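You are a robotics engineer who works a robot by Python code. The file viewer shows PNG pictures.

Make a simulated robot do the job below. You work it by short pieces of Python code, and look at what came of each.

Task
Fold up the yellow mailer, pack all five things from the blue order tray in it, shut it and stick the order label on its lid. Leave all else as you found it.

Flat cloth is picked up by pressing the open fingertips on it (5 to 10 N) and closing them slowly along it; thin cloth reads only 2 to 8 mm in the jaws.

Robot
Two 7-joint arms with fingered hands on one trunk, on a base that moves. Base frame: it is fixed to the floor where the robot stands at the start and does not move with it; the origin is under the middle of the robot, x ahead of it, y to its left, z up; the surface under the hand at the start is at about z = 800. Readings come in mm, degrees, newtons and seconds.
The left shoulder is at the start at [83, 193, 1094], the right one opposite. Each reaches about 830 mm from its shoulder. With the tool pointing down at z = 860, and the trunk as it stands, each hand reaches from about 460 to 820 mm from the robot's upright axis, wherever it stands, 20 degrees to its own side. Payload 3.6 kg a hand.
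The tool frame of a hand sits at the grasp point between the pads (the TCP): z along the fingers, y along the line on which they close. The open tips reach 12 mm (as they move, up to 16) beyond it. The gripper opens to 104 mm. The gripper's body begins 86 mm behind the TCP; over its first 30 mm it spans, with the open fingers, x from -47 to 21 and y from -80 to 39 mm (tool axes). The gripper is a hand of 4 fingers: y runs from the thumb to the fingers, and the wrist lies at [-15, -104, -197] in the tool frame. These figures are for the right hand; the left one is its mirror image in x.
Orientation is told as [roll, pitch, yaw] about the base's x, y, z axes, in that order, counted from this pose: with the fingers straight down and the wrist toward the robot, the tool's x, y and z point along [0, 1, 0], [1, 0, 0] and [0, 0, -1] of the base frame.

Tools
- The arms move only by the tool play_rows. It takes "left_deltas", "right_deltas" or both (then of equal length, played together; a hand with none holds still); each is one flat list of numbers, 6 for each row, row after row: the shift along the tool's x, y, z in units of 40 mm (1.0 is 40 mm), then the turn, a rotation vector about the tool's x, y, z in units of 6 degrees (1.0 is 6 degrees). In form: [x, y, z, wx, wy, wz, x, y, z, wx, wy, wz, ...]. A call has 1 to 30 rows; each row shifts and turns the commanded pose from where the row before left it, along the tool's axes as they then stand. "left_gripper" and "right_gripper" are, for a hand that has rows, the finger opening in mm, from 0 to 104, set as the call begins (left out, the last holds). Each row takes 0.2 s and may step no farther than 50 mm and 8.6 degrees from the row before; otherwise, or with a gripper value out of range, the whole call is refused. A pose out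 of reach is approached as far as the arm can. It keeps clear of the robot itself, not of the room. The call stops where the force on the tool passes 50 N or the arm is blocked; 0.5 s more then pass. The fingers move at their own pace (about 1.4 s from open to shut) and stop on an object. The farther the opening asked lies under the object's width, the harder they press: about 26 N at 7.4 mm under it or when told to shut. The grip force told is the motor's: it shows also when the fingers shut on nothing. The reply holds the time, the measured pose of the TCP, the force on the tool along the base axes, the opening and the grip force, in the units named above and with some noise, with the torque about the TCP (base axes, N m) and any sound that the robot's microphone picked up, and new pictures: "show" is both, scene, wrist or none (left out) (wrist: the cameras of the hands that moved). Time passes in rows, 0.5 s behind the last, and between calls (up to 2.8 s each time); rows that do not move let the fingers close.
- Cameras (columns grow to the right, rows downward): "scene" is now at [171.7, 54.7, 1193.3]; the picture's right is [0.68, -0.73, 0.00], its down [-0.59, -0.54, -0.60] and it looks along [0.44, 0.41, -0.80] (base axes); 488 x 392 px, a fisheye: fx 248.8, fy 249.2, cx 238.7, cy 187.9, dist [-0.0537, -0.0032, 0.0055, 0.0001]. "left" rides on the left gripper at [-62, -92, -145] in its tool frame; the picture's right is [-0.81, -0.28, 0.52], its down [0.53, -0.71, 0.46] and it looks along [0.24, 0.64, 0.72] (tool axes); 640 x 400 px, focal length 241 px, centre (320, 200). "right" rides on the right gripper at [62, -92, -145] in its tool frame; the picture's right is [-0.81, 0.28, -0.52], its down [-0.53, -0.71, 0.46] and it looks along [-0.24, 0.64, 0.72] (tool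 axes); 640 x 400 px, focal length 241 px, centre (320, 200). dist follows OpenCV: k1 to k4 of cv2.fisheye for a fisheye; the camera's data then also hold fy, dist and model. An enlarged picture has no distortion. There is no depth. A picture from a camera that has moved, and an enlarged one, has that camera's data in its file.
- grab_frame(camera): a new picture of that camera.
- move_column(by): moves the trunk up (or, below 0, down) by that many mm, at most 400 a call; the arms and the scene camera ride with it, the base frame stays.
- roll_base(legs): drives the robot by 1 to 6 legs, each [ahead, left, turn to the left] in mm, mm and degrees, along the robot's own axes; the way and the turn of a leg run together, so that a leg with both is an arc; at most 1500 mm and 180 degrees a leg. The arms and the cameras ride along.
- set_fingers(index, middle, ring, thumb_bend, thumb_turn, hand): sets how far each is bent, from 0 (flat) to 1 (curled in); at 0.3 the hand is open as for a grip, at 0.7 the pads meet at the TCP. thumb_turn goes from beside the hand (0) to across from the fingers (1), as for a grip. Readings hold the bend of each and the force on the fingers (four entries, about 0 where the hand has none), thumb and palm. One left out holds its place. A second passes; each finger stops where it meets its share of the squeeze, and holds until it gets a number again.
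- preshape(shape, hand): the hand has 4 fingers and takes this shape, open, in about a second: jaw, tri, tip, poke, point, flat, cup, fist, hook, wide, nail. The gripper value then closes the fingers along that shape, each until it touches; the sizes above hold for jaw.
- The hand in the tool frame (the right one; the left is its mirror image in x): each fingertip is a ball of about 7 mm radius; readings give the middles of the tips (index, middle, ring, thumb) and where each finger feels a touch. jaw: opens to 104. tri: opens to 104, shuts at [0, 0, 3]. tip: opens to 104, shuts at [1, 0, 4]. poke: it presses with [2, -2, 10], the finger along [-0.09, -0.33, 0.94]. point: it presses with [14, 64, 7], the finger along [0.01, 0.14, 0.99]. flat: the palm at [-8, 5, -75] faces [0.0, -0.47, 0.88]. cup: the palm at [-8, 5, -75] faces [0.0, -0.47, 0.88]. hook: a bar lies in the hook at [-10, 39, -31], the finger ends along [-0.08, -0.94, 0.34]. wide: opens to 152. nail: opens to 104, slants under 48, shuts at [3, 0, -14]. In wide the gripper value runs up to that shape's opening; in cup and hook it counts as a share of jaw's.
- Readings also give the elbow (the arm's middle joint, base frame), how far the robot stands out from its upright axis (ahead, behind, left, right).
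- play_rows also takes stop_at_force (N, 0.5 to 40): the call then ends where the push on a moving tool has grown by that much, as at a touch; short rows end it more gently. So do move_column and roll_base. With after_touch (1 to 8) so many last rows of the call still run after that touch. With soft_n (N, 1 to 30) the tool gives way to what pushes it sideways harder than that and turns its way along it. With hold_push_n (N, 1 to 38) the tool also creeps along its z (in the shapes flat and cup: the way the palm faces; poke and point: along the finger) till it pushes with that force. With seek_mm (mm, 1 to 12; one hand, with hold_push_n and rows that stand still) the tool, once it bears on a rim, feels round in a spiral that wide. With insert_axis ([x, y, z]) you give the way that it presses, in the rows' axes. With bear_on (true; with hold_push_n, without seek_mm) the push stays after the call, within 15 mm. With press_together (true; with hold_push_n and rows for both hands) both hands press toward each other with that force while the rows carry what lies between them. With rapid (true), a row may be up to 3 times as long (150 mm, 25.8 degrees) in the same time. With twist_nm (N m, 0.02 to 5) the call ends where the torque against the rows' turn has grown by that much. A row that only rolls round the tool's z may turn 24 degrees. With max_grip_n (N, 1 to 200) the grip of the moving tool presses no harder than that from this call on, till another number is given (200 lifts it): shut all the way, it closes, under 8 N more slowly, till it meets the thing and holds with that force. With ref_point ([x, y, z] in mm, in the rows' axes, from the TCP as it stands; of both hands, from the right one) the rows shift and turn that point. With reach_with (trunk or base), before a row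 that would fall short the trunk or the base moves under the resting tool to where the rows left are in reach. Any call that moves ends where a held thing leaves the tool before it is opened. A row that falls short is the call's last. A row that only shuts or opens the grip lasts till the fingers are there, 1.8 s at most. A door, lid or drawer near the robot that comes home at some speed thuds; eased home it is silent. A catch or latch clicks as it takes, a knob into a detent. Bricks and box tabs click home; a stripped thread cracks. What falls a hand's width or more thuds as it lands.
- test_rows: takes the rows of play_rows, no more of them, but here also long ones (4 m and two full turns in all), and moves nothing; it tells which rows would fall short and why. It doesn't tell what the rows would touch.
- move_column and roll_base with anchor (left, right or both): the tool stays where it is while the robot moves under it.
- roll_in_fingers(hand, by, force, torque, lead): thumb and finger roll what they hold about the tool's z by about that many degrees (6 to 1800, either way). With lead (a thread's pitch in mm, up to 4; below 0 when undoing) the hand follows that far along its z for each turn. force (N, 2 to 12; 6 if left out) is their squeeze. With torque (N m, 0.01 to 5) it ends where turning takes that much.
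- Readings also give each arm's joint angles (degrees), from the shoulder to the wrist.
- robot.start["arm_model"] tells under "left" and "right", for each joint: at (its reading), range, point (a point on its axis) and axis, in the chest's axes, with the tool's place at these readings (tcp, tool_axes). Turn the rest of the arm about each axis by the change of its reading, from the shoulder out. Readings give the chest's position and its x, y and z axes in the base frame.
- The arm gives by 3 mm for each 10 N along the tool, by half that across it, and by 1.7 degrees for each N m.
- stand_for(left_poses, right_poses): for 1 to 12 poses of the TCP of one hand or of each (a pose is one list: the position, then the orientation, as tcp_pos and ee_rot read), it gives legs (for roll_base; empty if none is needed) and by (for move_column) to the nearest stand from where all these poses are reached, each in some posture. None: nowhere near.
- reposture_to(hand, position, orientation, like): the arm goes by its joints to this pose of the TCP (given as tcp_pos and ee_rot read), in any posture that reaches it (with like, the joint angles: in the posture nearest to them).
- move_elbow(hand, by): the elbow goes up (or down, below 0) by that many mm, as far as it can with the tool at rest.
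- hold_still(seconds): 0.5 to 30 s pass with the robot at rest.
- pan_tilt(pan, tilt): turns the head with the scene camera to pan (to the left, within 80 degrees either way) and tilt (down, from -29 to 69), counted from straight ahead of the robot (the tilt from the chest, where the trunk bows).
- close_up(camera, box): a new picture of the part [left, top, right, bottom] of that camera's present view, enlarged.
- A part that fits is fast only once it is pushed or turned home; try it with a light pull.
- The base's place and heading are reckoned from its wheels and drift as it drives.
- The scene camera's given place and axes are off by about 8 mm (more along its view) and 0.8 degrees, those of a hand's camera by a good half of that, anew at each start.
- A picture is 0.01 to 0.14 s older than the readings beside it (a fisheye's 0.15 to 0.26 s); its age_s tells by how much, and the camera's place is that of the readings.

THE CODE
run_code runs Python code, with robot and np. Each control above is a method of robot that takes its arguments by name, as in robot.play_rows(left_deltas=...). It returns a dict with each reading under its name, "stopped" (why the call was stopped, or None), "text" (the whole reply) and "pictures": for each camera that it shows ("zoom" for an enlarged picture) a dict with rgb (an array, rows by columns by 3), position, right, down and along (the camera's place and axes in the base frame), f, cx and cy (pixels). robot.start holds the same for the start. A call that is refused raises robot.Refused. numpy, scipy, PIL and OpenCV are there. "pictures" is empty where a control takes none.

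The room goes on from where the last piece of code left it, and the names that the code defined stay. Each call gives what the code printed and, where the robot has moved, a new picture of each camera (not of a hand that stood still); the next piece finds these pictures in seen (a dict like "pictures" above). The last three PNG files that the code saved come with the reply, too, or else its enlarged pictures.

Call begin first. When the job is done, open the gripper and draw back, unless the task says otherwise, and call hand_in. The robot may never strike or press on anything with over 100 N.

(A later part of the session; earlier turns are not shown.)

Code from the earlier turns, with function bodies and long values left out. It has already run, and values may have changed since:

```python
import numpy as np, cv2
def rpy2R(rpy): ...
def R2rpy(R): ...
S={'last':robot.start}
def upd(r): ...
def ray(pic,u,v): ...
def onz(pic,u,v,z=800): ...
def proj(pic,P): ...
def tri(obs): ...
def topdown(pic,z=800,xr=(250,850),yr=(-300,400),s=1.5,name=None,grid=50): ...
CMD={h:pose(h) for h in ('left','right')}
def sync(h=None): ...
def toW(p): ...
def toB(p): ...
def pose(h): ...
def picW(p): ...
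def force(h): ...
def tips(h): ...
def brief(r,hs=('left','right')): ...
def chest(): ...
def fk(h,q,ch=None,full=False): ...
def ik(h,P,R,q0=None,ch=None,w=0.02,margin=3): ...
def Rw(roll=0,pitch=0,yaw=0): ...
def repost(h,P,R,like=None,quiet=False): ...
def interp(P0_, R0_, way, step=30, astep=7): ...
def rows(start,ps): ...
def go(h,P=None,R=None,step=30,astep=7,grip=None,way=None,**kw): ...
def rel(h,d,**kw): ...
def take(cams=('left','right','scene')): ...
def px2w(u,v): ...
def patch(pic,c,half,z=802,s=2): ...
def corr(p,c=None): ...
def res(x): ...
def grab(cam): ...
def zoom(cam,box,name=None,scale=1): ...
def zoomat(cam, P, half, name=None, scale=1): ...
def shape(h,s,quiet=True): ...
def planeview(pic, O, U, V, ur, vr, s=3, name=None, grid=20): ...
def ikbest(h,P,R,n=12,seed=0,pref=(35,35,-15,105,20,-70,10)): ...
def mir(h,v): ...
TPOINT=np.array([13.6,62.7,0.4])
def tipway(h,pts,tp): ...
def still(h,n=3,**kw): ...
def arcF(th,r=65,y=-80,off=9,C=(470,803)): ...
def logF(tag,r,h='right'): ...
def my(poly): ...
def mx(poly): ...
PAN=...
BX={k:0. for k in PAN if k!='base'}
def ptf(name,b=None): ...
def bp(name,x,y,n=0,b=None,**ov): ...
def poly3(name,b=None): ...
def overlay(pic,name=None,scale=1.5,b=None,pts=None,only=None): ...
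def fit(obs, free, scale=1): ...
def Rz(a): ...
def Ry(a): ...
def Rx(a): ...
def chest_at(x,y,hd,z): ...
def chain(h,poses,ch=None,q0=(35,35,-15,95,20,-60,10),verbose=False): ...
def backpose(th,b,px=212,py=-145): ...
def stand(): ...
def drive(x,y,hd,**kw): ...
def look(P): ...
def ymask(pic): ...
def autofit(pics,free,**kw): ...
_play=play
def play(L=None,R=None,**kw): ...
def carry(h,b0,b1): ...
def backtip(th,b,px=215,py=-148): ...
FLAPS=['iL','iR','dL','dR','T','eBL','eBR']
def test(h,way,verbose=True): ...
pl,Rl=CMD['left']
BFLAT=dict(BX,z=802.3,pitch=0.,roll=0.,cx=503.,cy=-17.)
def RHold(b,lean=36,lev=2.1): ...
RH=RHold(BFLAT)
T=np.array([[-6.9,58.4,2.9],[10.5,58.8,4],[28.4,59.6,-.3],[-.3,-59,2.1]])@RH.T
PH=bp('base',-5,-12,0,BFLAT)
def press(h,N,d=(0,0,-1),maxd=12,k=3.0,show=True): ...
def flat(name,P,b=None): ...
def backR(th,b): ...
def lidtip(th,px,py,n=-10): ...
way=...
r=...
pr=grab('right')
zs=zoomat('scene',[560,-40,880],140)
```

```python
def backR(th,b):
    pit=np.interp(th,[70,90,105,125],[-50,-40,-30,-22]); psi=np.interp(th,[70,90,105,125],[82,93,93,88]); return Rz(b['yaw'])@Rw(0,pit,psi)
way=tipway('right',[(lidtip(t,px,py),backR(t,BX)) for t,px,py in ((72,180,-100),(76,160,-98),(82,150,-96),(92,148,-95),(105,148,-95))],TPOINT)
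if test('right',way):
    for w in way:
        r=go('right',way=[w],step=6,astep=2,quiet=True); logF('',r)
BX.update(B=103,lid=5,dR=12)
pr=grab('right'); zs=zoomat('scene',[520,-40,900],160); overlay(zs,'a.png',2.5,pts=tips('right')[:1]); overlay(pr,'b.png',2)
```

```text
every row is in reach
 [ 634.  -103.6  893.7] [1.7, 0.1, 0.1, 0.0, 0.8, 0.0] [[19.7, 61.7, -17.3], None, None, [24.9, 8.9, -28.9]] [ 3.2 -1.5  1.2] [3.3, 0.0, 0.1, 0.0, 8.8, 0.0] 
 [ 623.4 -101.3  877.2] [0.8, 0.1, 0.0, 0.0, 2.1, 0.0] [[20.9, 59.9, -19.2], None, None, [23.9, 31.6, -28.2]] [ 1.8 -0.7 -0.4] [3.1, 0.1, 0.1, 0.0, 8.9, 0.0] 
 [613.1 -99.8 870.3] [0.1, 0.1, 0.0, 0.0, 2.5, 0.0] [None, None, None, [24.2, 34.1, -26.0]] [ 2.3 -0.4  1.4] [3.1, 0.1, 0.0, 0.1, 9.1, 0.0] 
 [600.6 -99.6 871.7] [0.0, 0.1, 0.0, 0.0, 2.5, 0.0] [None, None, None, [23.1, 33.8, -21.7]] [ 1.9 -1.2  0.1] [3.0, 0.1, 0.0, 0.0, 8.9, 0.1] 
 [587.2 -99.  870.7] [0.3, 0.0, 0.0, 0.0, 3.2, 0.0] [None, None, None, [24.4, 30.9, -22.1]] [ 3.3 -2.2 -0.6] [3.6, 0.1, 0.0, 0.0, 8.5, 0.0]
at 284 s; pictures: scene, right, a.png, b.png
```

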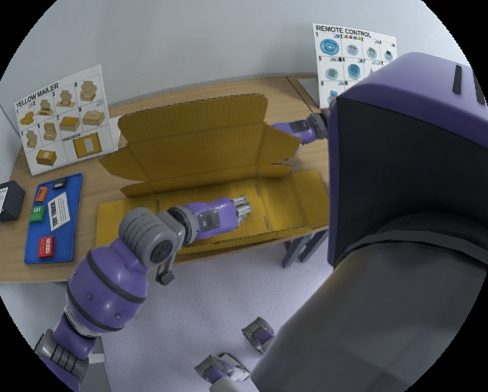

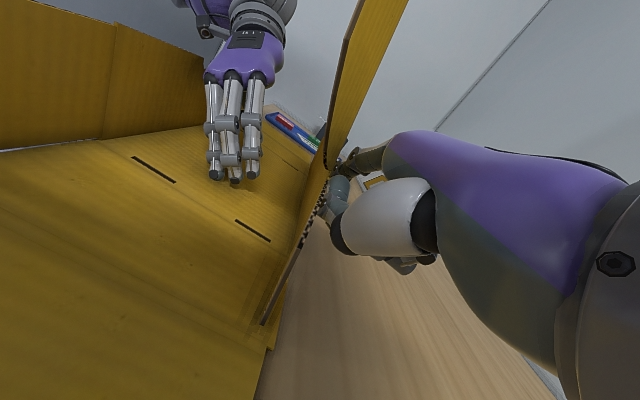

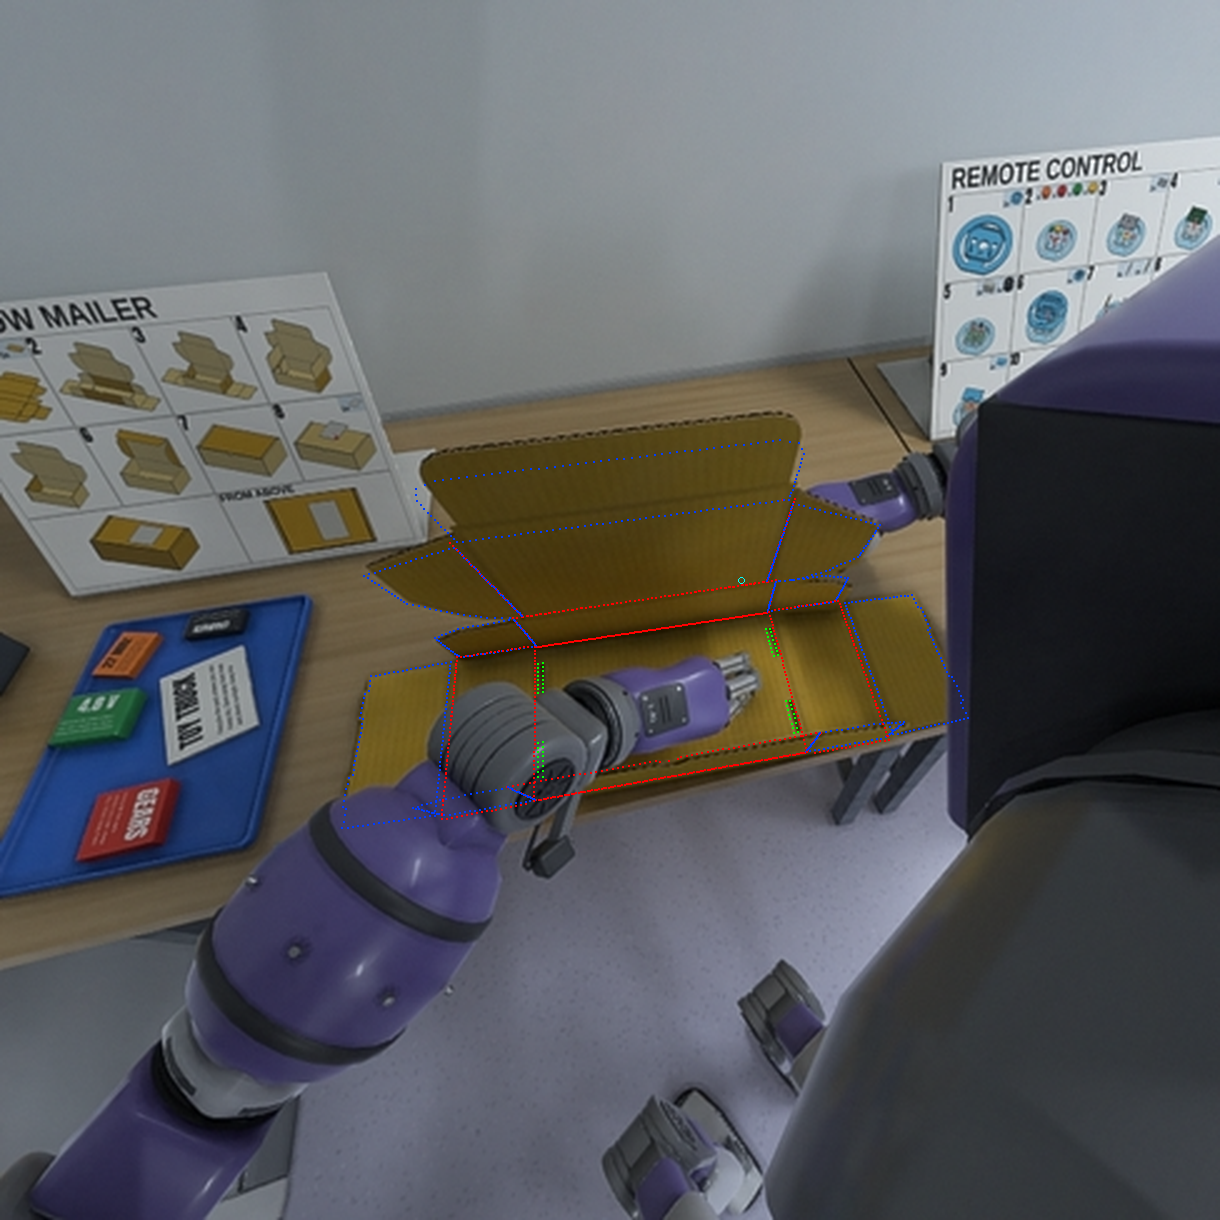

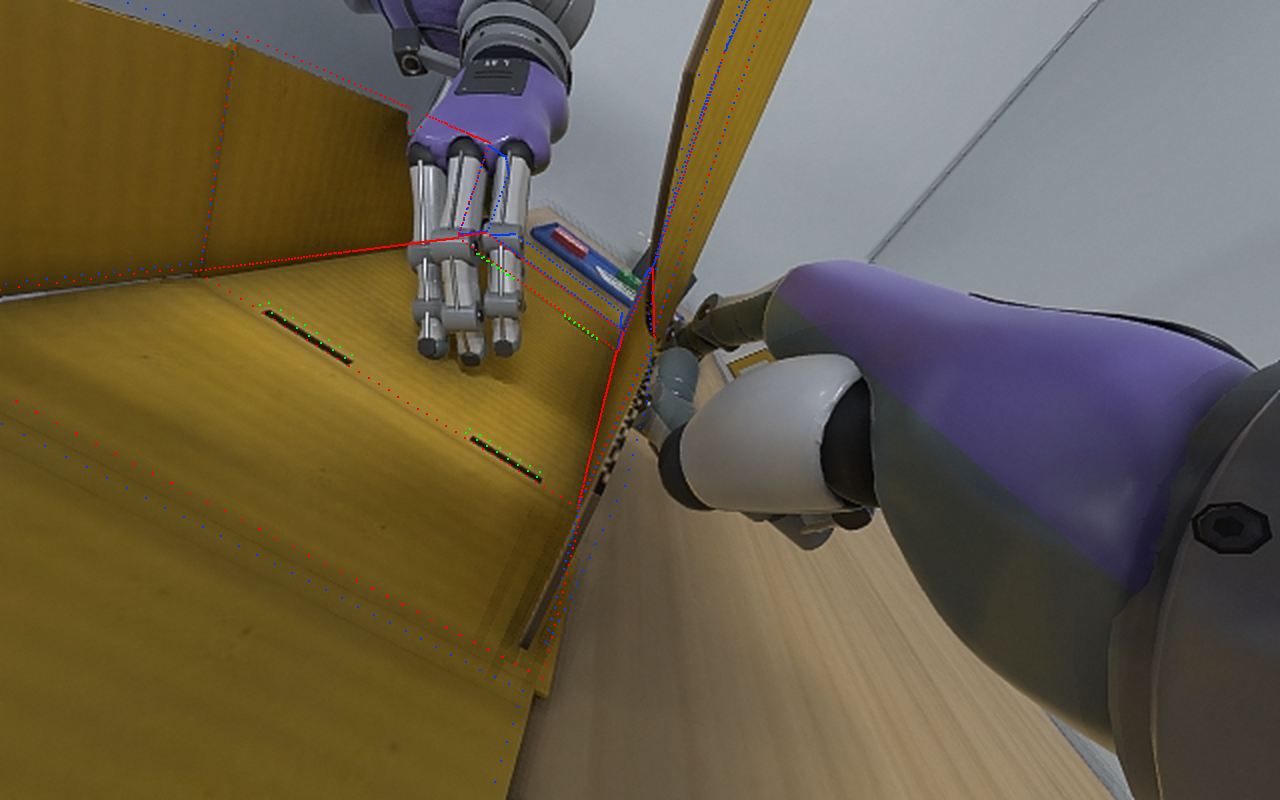

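```python
way=tipway('right',[(lidtip(t,px,py),backR(min(t,125),BX)) for t,px,py in ((113,148,-92),(121,148,-90),(129,148,-90))],TPOINT)
if test('right',way):
    for w in way:
        r=go('right',way=[w],step=6,astep=2,quiet=True); logF('',r); print('   left',force('left'),r.get('left_touch'))
BX.update(B=127,lid=0,dR=20)
pr=grab('right'); zs=zoomat('scene',[520,-40,900],160); overlay(zs,'a.png',2,pts=tips('right')[:1]); overlay(pr,'b.png',1.5)
for t in (115,100,85,70):
    r=go('right',way=tipway('right',[(lidtip(t,150,-92),backR(max(t,100),BX))],TPOINT),step=8,astep=3,quiet=True); logF(t,r)
BX.update(B=88)
pr=grab('right'); overlay(pr,'c.png',2)
```

```text
every row is in reach
 [576.6 -99.7 868.4] [0.0, 0.0, 0.0, 0.1, 3.7, 0.0] [None, None, None, [23.9, 6.3, -24.1]] [ 3.5 -0.8  1.1] [4.3, 0.0, 0.0, 0.0, 8.6, 0.0] 
   left [-1.6  1.3 12.9] [[-9.2, 60.8, 5.3], None, None, [-1.9, -64.6, 8.4]]
 [568.7 -98.4 864.4] [0.1, 0.1, 0.1, 0.0, 3.6, 0.0] [None, None, None, [24.0, 7.8, -24.3]] [ 3.4 -0.9  0.3] [5.9, 0.0, 0.1, 0.1, 8.8, 0.0] 
   left [-2.6  1.6 14.5] [[-9.2, 62.3, 5.8], None, None, [-2.4, -64.4, 8.1]]
 [559.5 -98.6 860.6] [0.0, 0.0, 0.0, 0.0, 3.0, 0.1] [None, None, None, [22.1, 6.4, -22.1]] [ 3.1 -0.8  1.7] [3.6, 0.0, 0.0, 0.0, 9.0, 0.0] 
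   left [-2.   0.6 12.6] [[-10.1, 59.7, 5.5], None, None, [-2.2, -65.4, 7.5]]
  (resync right by 3.0 mm 0.2 deg)
115 [573.8 -98.4 869.8] [0.1, 0.0, 0.1, 0.0, 0.9, 0.1] [None, None, None, [25.5, 6.6, -23.8]] [ 0.8 -0.6 -0.4] [3.0, 0.0, 0.1, 0.0, 8.6, 0.0] 
  (resync right by 2.8 mm 0.4 deg)
100 [588.9 -99.9 869.2] [0.0, 0.0, 0.0, 0.1, 0.4, 0.0] [None, None, None, [24.4, 8.5, -26.0]] [-0.2  0.1  0.9] [2.9, 0.0, 0.0, 0.1, 8.7, 0.1] 
85 [609.8 -99.8 870.8] [0.0, 0.0, 0.1, 0.0, 0.0, 0.0] None [ 0.2 -0.9 -0.3] [2.6, 0.0, 0.0, 0.0, 9.4, 0.0] 
  (resync right by 2.6 mm 0.4 deg)
70 [627.2 -98.6 864.2] [0.0, 0.0, 0.1, 0.0, 0.0, 0.1] None [-0.3  0.4 -0.3] [2.6, 0.1, 0.0, 0.0, 8.9, 0.0]
at 297 s; pictures: scene, right, a.png, b.png, c.png
```

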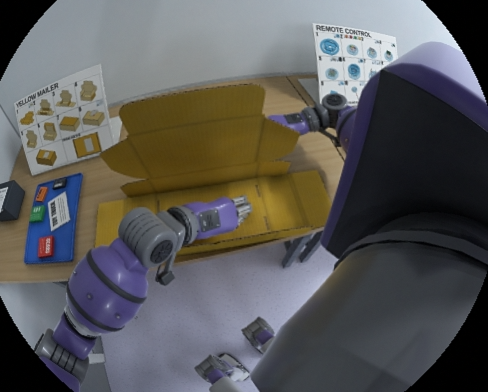

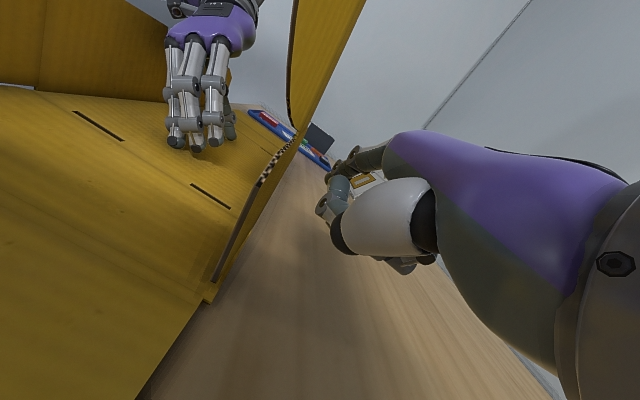

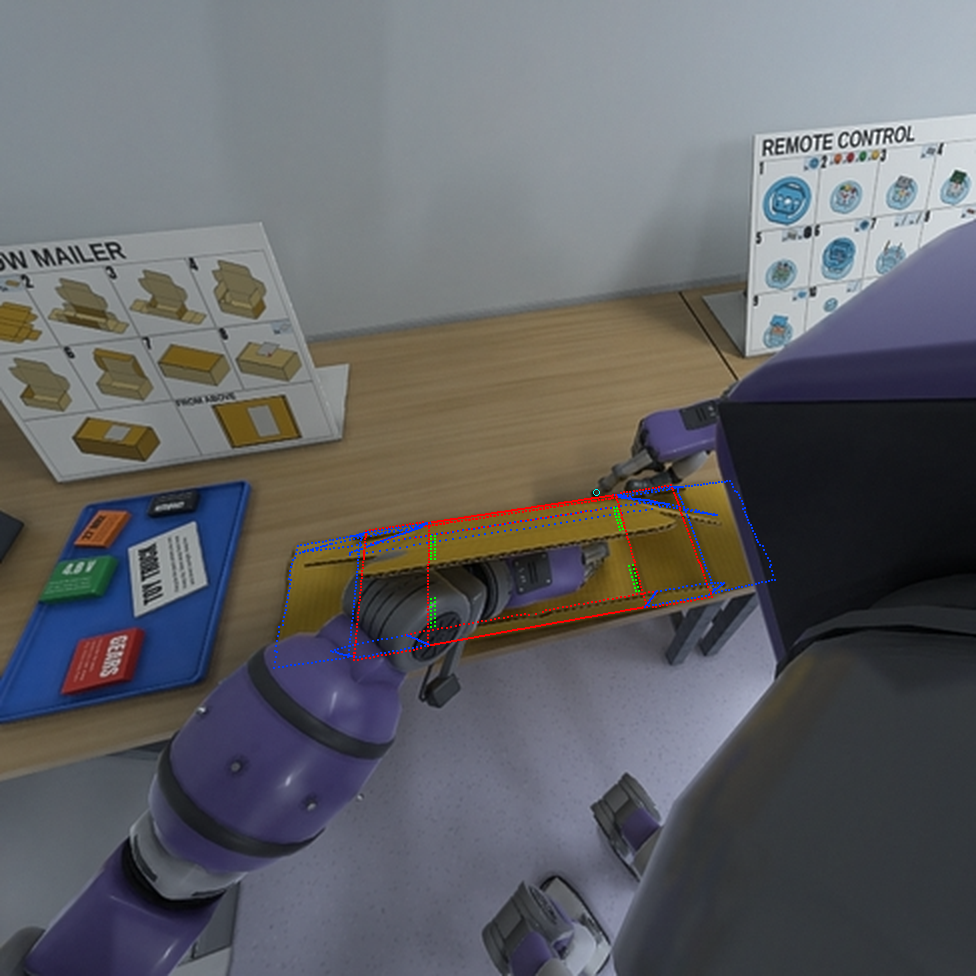

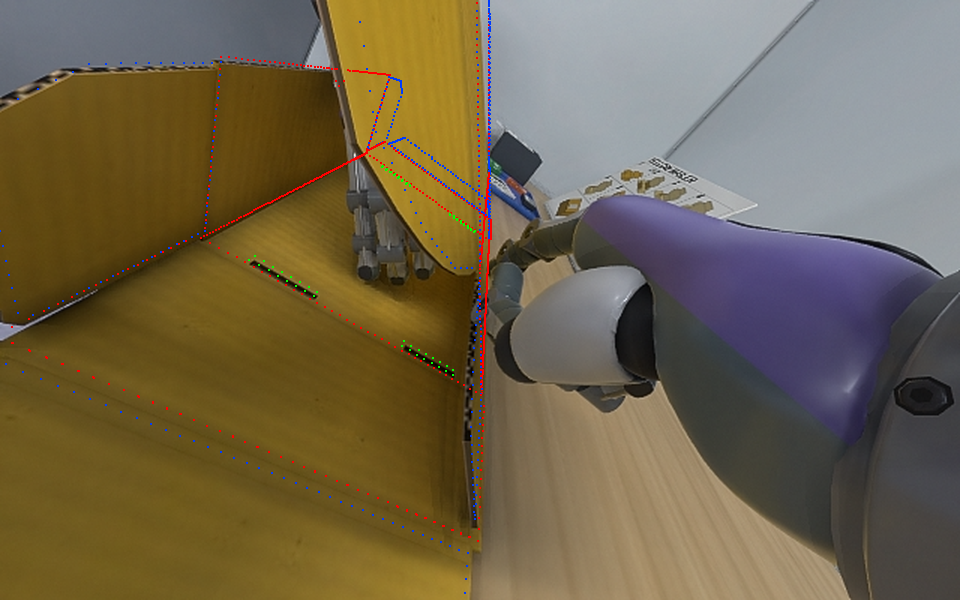

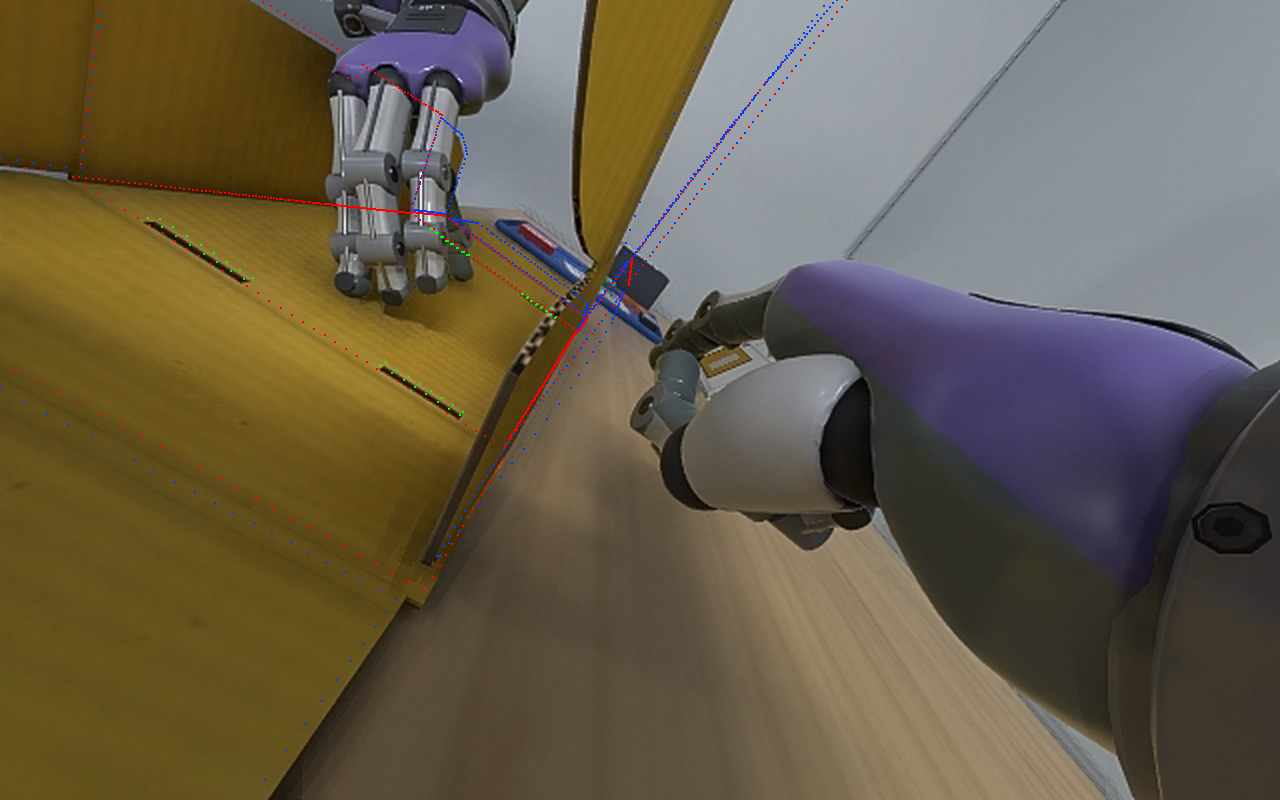

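```python
p,R=CMD['right']
go('right',way=[(p+[10,-90,30],R),([520,-330,960],Rw(20,-10,40))],step=20)
BX.update(B=100,lid=2,dR=22,eBR=6,F=78,eFR=-8)
pr=grab('right'); zs=zoomat('scene',[540,-20,920],150)
autofit([zs,pr],['cx','cy','yaw','B','lid','dR','dL','T'],only=FLAPS,rng=(14,8,4))
overlay(zs,'a.png',2.5); overlay(pr,'b.png',2)
```

```text
R p=[ 519.1 -328.6  961. ] rpy=[19.5 -9.6 39.8] F=[ 0.3  0.2 -0.2] T=[0.03, 0.01, -0.01] w=96.0 gf=0.0 ff=[0.0, 0.0, 0.0, 0.1, 0.0, 0.0] q=[-47  31  76 120 117 -65 -36]
  >> left_touch: [[-8.6, 59.8, 6.4], -, -, [-0.8, -65.3, 7.6]]
  >> right joints allow a turn about the tool's z of: [70.0, -160.0]
{'cx': 506.7, 'cy': -11.6, 'yaw': 4.0, 'B': 98.9, 'lid': 1.7, 'dR': 21.6, 'dL': -1.9, 'T': -0.0} n 223 med 0.7
at 304 s; pictures: scene, right, a.png, b.png
```

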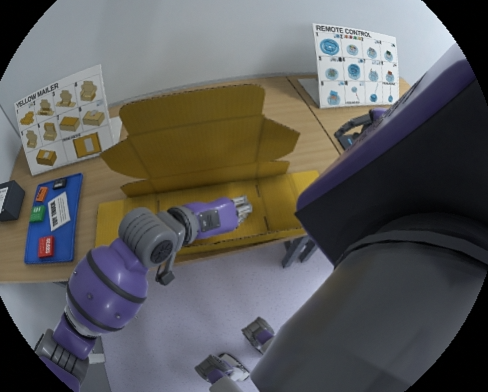

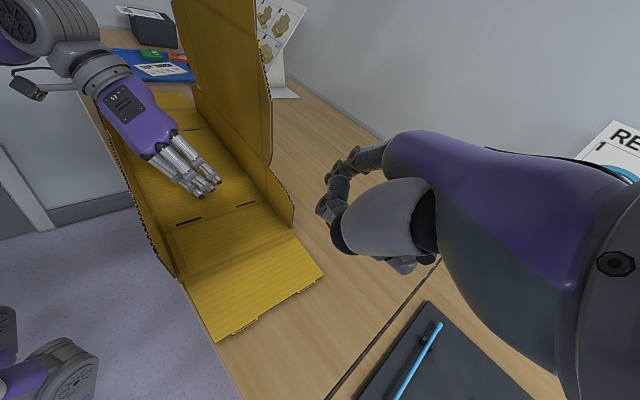

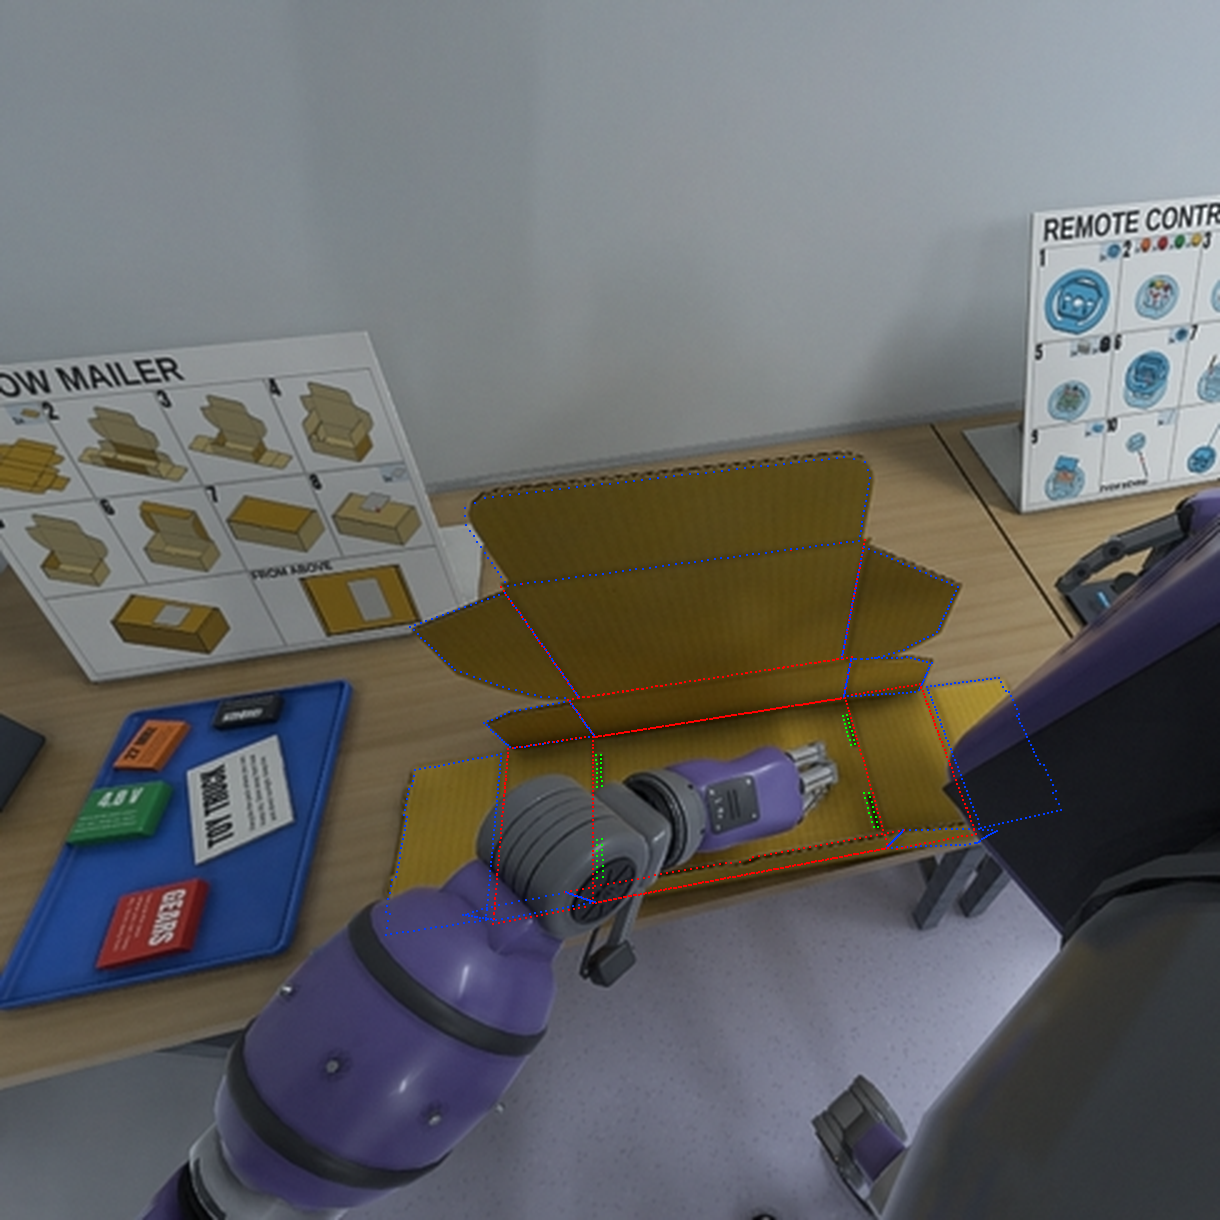

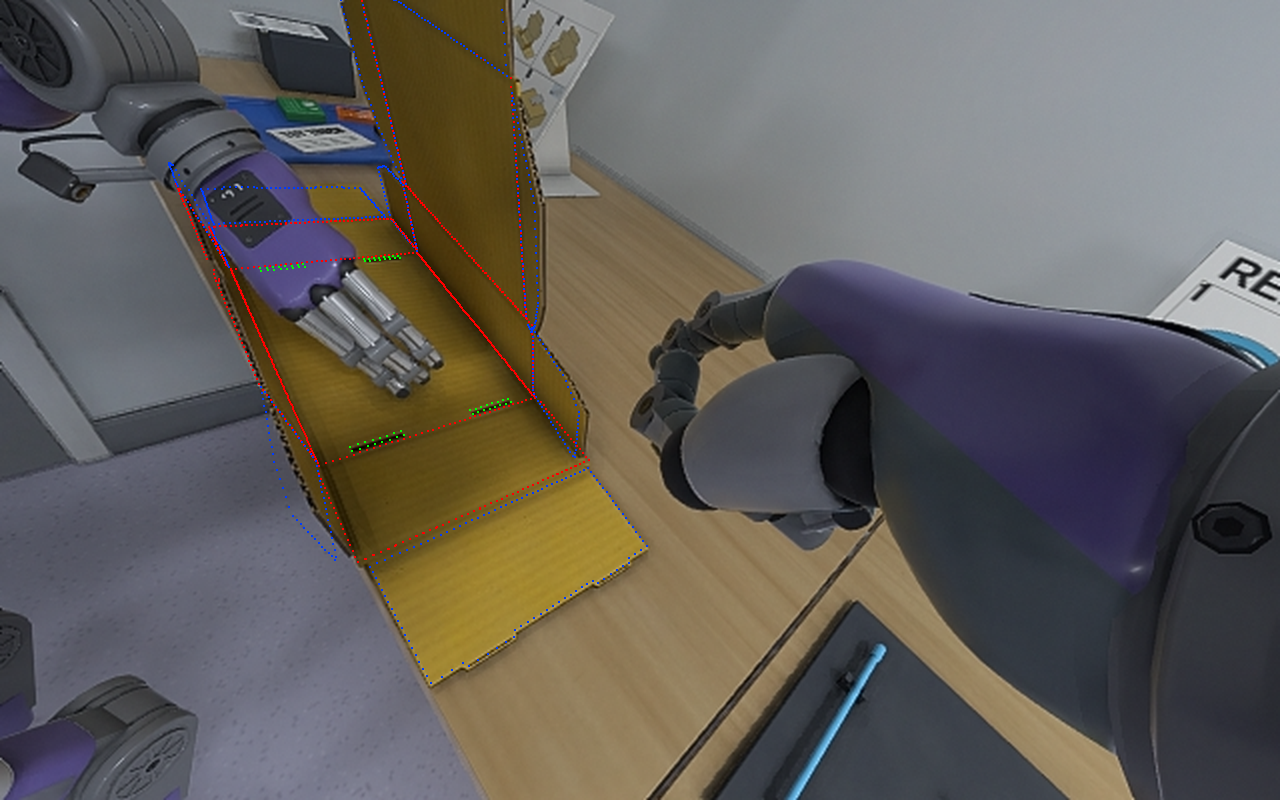

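```python
from matplotlib.path import Path as MPath
def finger_pts(mcp,tip,L=(45,25,13),sgn=1):
    mcp=np.array(mcp,float); tip=np.array(tip,float); d=tip-mcp; D=np.linalg.norm(d)
    def ch(a):
        an=np.cumsum([0,a,0.75*a]); return np.cumsum(np.c_[np.cos(an),np.sin(an)]*np.array(L)[:,None],0)
    As=np.linspace(0,2.2,111); a=As[np.argmin([abs(np.linalg.norm(ch(a)[-1])-D) for a in As])]; c=ch(a)
    e=c[-1]/np.linalg.norm(c[-1]); c2=np.c_[c@e,c@[e[1],-e[0]]]*D/np.linalg.norm(c[-1]); u=d/D
    if sgn>0: w=np.cross(u,[1,0,0])
    else: w=np.array([0.25,-1,0.35]); w=w-u*(w@u)
    w/=np.linalg.norm(w); return [mcp]+[mcp+u*x+w*y for x,y in c2]
def hand_spheres(h,T=None):
    T=np.array(S['last'][h+'_fingertips'] if T is None else T,float)*(np.array([-1,1,1]) if h=='left' else 1); out=[]
    def cap(a,b,r0,r1,tag):
        a=np.array(a,float);b=np.array(b,float); n=max(2,int(np.linalg.norm(b-a)/6)+1)
        for s in np.linspace(0,1,n): out.append((*(a+(b-a)*s),r0+(r1-r0)*s,tag))
    for i,(m,nm) in enumerate((((7,29,-73),'idx'),((-10,31,-77),'mid'),((-28,29,-77),'ring'))):
        P=finger_pts(m,T[i]); cap(P[0],P[1],9,8.5,nm+'1'); cap(P[1],P[2],8.5,8,nm+'2'); cap(P[2],P[3],8,7,nm+'3')
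    P=finger_pts((4,-26,-92),T[3],L=(47,35,18),sgn=-1); cap(P[0],P[1],15,12,'th1'); cap(P[1],P[2],11,8.5,'th2'); cap(P[2],P[3],8.5,7,'th3')
    for x0,x1 in ((7,0),(-10,-15),(-30,-28)): cap((x0,20,-84),(x1,-45,-122),16,20,'palm')
    cap((-15,-52,-128),(-15,-80,-165),33,35,'flange'); out.append((-15,-104,-197,56,'wrist')); out.append((65,-97,-151,22,'cam')); cap((15,-75,-158),(60,-97,-155),10,10,'cam')
    A=np.array([o[:4] for o in out],float)
    if h=='left': A[:,0]*=-1
    return A,[o[4] for o in out]
def pdist(name,P,b=None):
    R,t=ptf(name,b); Q=(P-t)@R; poly=np.array(PAN[name][3],float); ins=MPath(poly).contains_points(Q[:,:2])
    a=poly; e=np.roll(poly,-1,0)-a; s=np.clip(np.einsum('nij,ij->ni',Q[:,None,:2]-a,e)/(e**2).sum(1),0,1)
    d=np.linalg.norm(Q[:,None,:2]-a-s[...,None]*e,axis=2).min(1); d[ins]=0
    return np.hypot(d,Q[:,2])-1
def clear(h,P,R,b=None,T=None,lim=8,skip=(),HS=None):
    A,tags=HS or hand_spheres(h,T); W=np.array(P)+A[:,:3]@R.T; res={}
    for k in PAN:
        if k in skip: continue
        d=pdist(k,W,b)-A[:,3]
        for i in np.where(d<lim)[0]:
            key=(k,tags[i]); res[key]=min(res.get(key,99),d[i])
    over=W[:,0]+A[:,3]>391+(165-W[:,1])*0.112; dx=np.maximum(0,391+(165-W[:,1])*0.112-W[:,0]); d=np.hypot(dx,np.maximum(W[:,2]-801,0))-A[:,3]
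    for i in np.where(d<lim)[0]: res[('table',tags[i])]=min(res.get(('table',tags[i]),99),d[i])
    return ', '.join('%s/%s %.0f'%(*k,v) for k,v in sorted(res.items(),key=lambda a:a[1])[:7])
def handgap(pl,pr,Tl=None,Tr=None):
    A,ta=hand_spheres('left',Tl); B,tb=hand_spheres('right',Tr); a=pl[0]+A[:,:3]@pl[1].T; b=pr[0]+B[:,:3]@pr[1].T
    d=np.linalg.norm(a[:,None]-b[None],axis=2)-A[:,3][:,None]-B[:,3][None]; i,j=np.unravel_index(d.argmin(),d.shape); return round(float(d.min())),ta[i],tb[j]
BX['eFR']=0; BX['eBR']=3
print(clear('left',*pose('left')))
A,tg=hand_spheres('left'); p,R=pose('left'); overlay(pr,'a.png',2,pts=p+A[:,:3]@R.T,only=['base'])
p,R=CMD['left']; go('left',way=[(p+[0,0,25],R),(p+[-15,10,100],R),([400,170,960],Rw(10,-10,-30))],step=15)
shape('left','jaw')
repost('right',np.array([470,-330,1000.]),Rw(0,-10,35),like=[15,45,0,125,30,-70,20])
```

```text
Traceback (most recent call last):
  File "code52", line 2, in <module>
    from matplotlib.path import Path as MPath
ModuleNotFoundError: No module named 'matplotlib'
at 304 s; pictures: none, as the robot has not moved
```

```python
def inpoly(poly,Q):
    a=poly; b=np.roll(poly,-1,0); y=Q[:,1:2]; c=(a[:,1]>y)!=(b[:,1]>y)
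    xi=a[:,0]+(y-a[:,1])*(b[:,0]-a[:,0])/np.where(b[:,1]==a[:,1],1e-9,b[:,1]-a[:,1])
    return (c&(Q[:,0:1]<xi)).sum(1)%2==1
def finger_pts(mcp,tip,L=(45,25,13),sgn=1):
    mcp=np.array(mcp,float); tip=np.array(tip,float); d=tip-mcp; D=np.linalg.norm(d)
    def ch(a):
        an=np.cumsum([0,a,0.75*a]); return np.cumsum(np.c_[np.cos(an),np.sin(an)]*np.array(L)[:,None],0)
    As=np.linspace(0,2.0,101); a=As[np.argmin([abs(np.linalg.norm(ch(a)[-1])-D) for a in As])]; c=ch(a)
    e=c[-1]/np.linalg.norm(c[-1]); c2=np.c_[c@e,c@[e[1],-e[0]]]*D/np.linalg.norm(c[-1]); u=d/D
    if sgn>0: w=np.cross(u,[1,0,0])
    else: w=np.array([0.25,-1,0.35]); w=w-u*(w@u)
    w/=np.linalg.norm(w); return [mcp]+[mcp+u*x+w*y for x,y in c2]
def hand_spheres(h,T=None):
    T=np.array(S['last'][h+'_fingertips'] if T is None else T,float)*(np.array([-1,1,1]) if h=='left' else 1); out=[]
    def cap(a,b,r0,r1,tag):
        a=np.array(a,float);b=np.array(b,float); n=max(2,int(np.linalg.norm(b-a)/6)+1)
        for s in np.linspace(0,1,n): out.append((*(a+(b-a)*s),r0+(r1-r0)*s,tag))
    for i,(m,nm) in enumerate((((7,29,-73),'idx'),((-10,31,-77),'mid'),((-28,29,-77),'ring'))):
        P=finger_pts(m,T[i]); cap(P[0],P[1],9,8.5,nm+'1'); cap(P[1],P[2],8.5,8,nm+'2'); cap(P[2],P[3],8,7,nm+'3')
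    P=finger_pts((4,-26,-92),T[3],L=(47,35,18),sgn=-1); cap(P[0],P[1],15,12,'th1'); cap(P[1],P[2],11,8.5,'th2'); cap(P[2],P[3],8.5,7,'th3')
    for x0,x1 in ((7,0),(-10,-15),(-30,-28)): cap((x0,20,-84),(x1,-45,-122),16,20,'palm')
    cap((-15,-52,-128),(-15,-80,-165),33,35,'flange'); out.append((-15,-104,-197,56,'wrist')); out.append((65,-97,-151,22,'cam')); cap((15,-75,-158),(60,-97,-155),10,10,'cam')
    A=np.array([o[:4] for o in out],float)
    if h=='left': A[:,0]*=-1
    return A,[o[4] for o in out]
def pdist(name,P,b=None):
    R,t=ptf(name,b); Q=(P-t)@R; poly=np.array(PAN[name][3],float); ins=inpoly(poly,Q[:,:2])
    a=poly; e=np.roll(poly,-1,0)-a; s=np.clip(np.einsum('nij,ij->ni',Q[:,None,:2]-a,e)/(e**2).sum(1),0,1)
    d=np.linalg.norm(Q[:,None,:2]-a-s[...,None]*e,axis=2).min(1); d[ins]=0
    return np.hypot(d,Q[:,2])-1
EDGE={'x0':391.}
def clear(h,P,R,b=None,T=None,lim=8,skip=(),HS=None):
    A,tags=HS or hand_spheres(h,T); W=np.array(P)+A[:,:3]@R.T; res={}
    for k in PAN:
        if k in skip: continue
        d=pdist(k,W,b)-A[:,3]
        for i in np.where(d<lim)[0]:
            key=(k,tags[i]); res[key]=min(res.get(key,99),d[i])
    dx=np.maximum(0,EDGE['x0']+(165-W[:,1])*0.112-W[:,0]); d=np.hypot(dx,np.maximum(W[:,2]-801,0))-A[:,3]
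    for i in np.where(d<lim)[0]: res[('table',tags[i])]=min(res.get(('table',tags[i]),99),d[i])
    return ', '.join('%s/%s %.0f'%(*k,v) for k,v in sorted(res.items(),key=lambda a:a[1])[:7])
def handgap(pl,pr,Tl=None,Tr=None):
    A,ta=hand_spheres('left',Tl); B,tb=hand_spheres('right',Tr); a=pl[0]+A[:,:3]@pl[1].T; b=pr[0]+B[:,:3]@pr[1].T
    d=np.linalg.norm(a[:,None]-b[None],axis=2)-A[:,3][:,None]-B[:,3][None]; i,j=np.unravel_index(d.argmin(),d.shape); return round(float(d.min())),ta[i],tb[j]
def sweep(h,way,b=None,T=None,lim=5,skip=(),start=None):
    HS=hand_spheres(h,T); last=''
    for P,R in interp(*(start or CMD[h]),way,12,5):
        c=clear(h,P,R,b,lim=lim,skip=skip,HS=HS)
        if c: print('   !',np.round(P),c); last=c
    return not last
BX['eFR']=0; BX['eBR']=3
print(clear('left',*pose('left')))
A,tg=hand_spheres('left'); p,R=pose('left'); overlay(pr,'a.png',2,pts=p+A[:,:3]@R.T,only=['base'])
p,R=CMD['left']; way=[(p+[0,0,25],R),(p+[-15,10,100],R),([400,170,960],Rw(10,-10,-30))]
sweep('left',way[1:],start=way[0])
go('left',way=way,step=15)
shape('left','jaw')
```

```text
base/idx3 -2, base/th3 0, table/idx3 0, table/th3 2, base/mid3 7, base/idx2 7
L p=[398.1 170.3 962. ] rpy=[ 10.  -10.1 -30.1] F=[ 0.8  0.3 -0.4] T=[0.01, 0.04, 0.02] w=96.7 gf=0.2 ff=[0.0, 0.0, 0.0, 0.0, 0.1, 0.0] q=[ 55  39 -38 141  49 -78   2]
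  >> left joints allow a turn about the tool's z of: [230.0, 0.0]
  (resync left by 2.8 mm 0.1 deg)
at 313 s; pictures: scene, left, a.png
```

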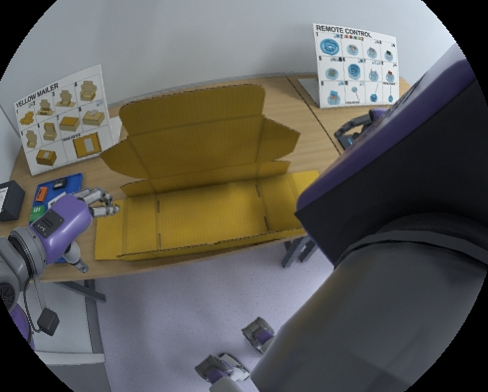

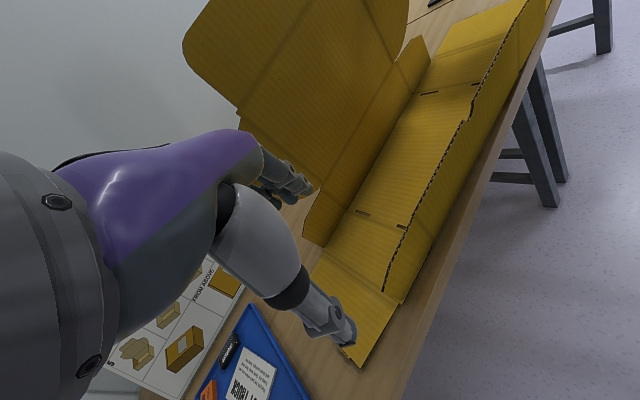

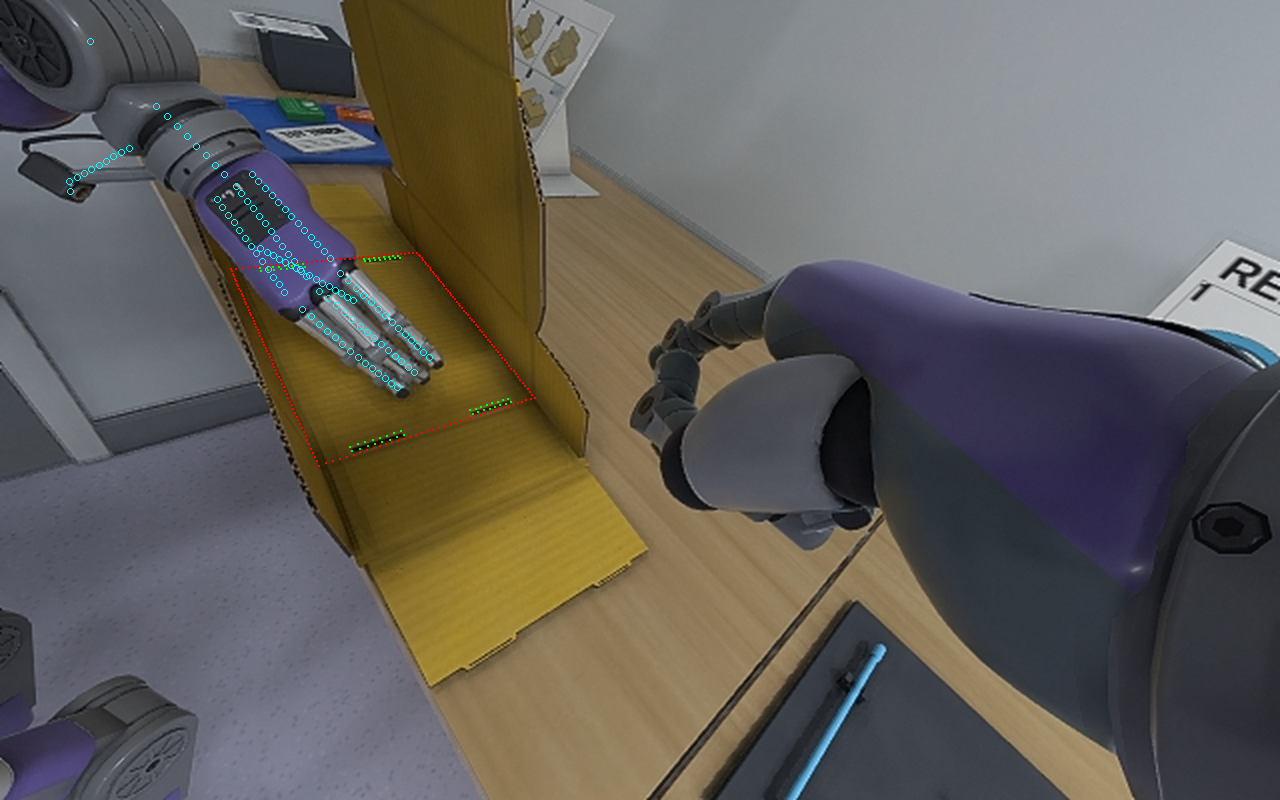

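```python
r=upd(robot.move_column(by=50)); sync()
drive(0,-68,6)
look([520,-20,860])
PR_=np.array([380,-290,1000.]); q,e,er=ikbest('right',PR_,Rw(0,-10,15),n=3); print(q,e); repost('right',PR_,Rw(0,-10,15),like=q)
go('left',[370,170,1000],Rw(0,-10,-10),grip=70)
shape('right','jaw'); still('left',4,grip=104,quiet=True)
pr=grab('right'); pl=grab('left'); zs=zoomat('scene',[540,-20,900],130)
ALL=list(PAN)
autofit([zs,pr,pl],['cx','cy','yaw','B','lid','dR','dL'],only=FLAPS,rng=(20,10,5))
overlay(zs,'a.png',2.5); overlay(pr,'b.png',2); print(S['last']['left_fingertips'])
```

```text
L p=[ 377.7   -1.5 1011.1] rpy=[ 10.4 -10.1 -59.9] F=[-0.1 -0.3 -0.6] T=[0.02, -0.01, 0.01] w=96.7 gf=0.0 ff=[0.0, 0.0, 0.1, 0.0, 0.0, 0.1] q=[ 53  41 -43 137  50 -72   2]
R p=[ 235.  -496.4 1010.4] rpy=[19.9 -9.5 10.1] F=[-0.1  0.  -0.1] T=[0.02, -0.02, -0.03] w=96.0 gf=0.1 ff=[0.1, 0.1, 0.1, 0.0, 0.0, 0.1] q=[-33  29  75 119 104 -79 -28]
(array([ -0.5, -71.8]), 5.899999999999999)
[  9.4  37.   20.7 140.   50.9 -85.6   9.3] 19.81077003139114
Traceback (most recent call last):
  File "code54", line 5, in <module>
    PR_=np.array([380,-290,1000.]); q,e,er=ikbest('right',PR_,Rw(0,-10,15),n=3); print(q,e); repost('right',PR_,Rw(0,-10,15),like=q)
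                                                                                             ~~~~~~^^^^^^^^^^^^^^^^^^^^^^^^^^^^^^^^^
  File "code8", line 5, in repost
    r=upd(robot.reposture_to(hand=h,position=toB(P).tolist(),orientation=R2rpy(RW@R).tolist(),**kw)); CMD[h]=(np.array(P,float),R.copy())
          ~~~~~~~~~~~~~~~~~~^^^^^^^^^^^^^^^^^^^^^^^^^^^^^^^^^^^^^^^^^^^^^^^^^^^^^^^^^^^^^^^^^^^^^^^
Refused: it found no way there; nothing moved
at 323 s; pictures: scene, right, left
```

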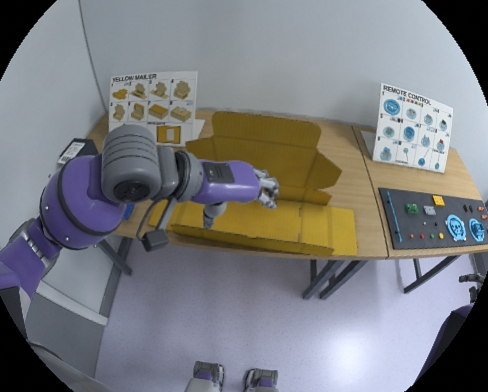

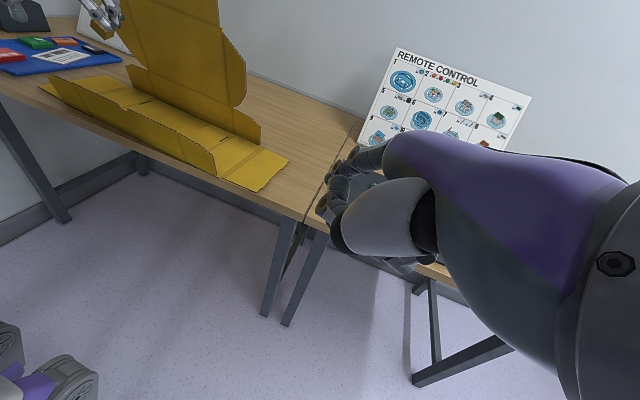

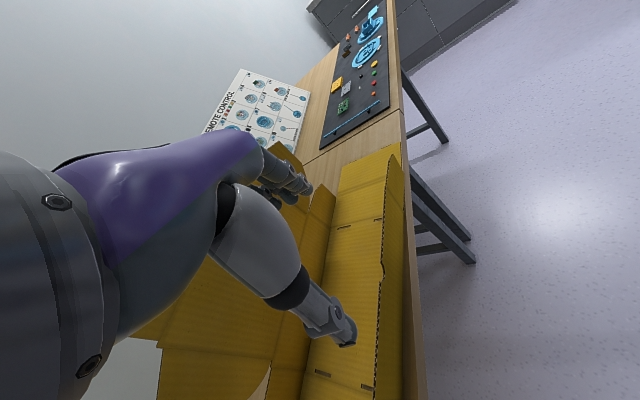

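```python
PR_=np.array([450,-320,970.]); q,e,er=ikbest('right',PR_,Rw(0,-10,15),n=3); print(q,e); repost('right',PR_,Rw(0,-10,15),like=q)
go('left',way=[([375,120,1000],Rw(5,-10,-40)),([400,250,970],Rw(0,-10,-10))],grip=70)
shape('right','jaw'); still('left',4,grip=104,quiet=True)
pr=grab('right'); pl=grab('left'); zs=zoomat('scene',[540,-20,900],130)
ALL=list(PAN)
autofit([zs,pr,pl],['cx','cy','yaw','B','lid','dR','dL'],only=FLAPS,rng=(20,10,5))
overlay(zs,'a.png',2.5); overlay(pr,'b.png',2); print(S['last']['left_fingertips'])
```

```text
[ 11.7  39.   13.5 131.6  40.9 -75.1   8.8] 0.0035581690712194187
R p=[ 449.6 -320.1  970.9] rpy=[ -0.1 -10.   14.9] F=[0.2 0.  0.1] T=[-0.03, -0.01, 0.04] w=96.0 gf=0.0 ff=[0.1, 0.0, 0.0, 0.1, 0.0, 0.0] q=[ 12  40  13 132  41 -75  10]
L p=[398.8 250.1 969.6] rpy=[ -0.4 -10.   -9.9] F=[0.2 0.2 0. ] T=[-0.01, -0.02, 0.01] w=68.0 gf=0.1 ff=[0.1, 0.0, 0.0, 0.0, 0.0, 0.0] q=[ 12  76  -8 129  45 -46  35]
  >> left joints allow a turn about the tool's z of: [210.0, -70.0]
{'cx': 504.7, 'cy': -16.8, 'yaw': 3.2, 'B': 100.0, 'lid': -0.1, 'dR': 19.8, 'dL': -2.4} n 303 med 0.75
[[-5.6, 57.8, 2.8], [11.1, 59.4, 3.9], [28.0, 59.2, -0.1], [0.5, -59.2, 1.3]]
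at 335 s; pictures: scene, right, left, a.png, b.png
```

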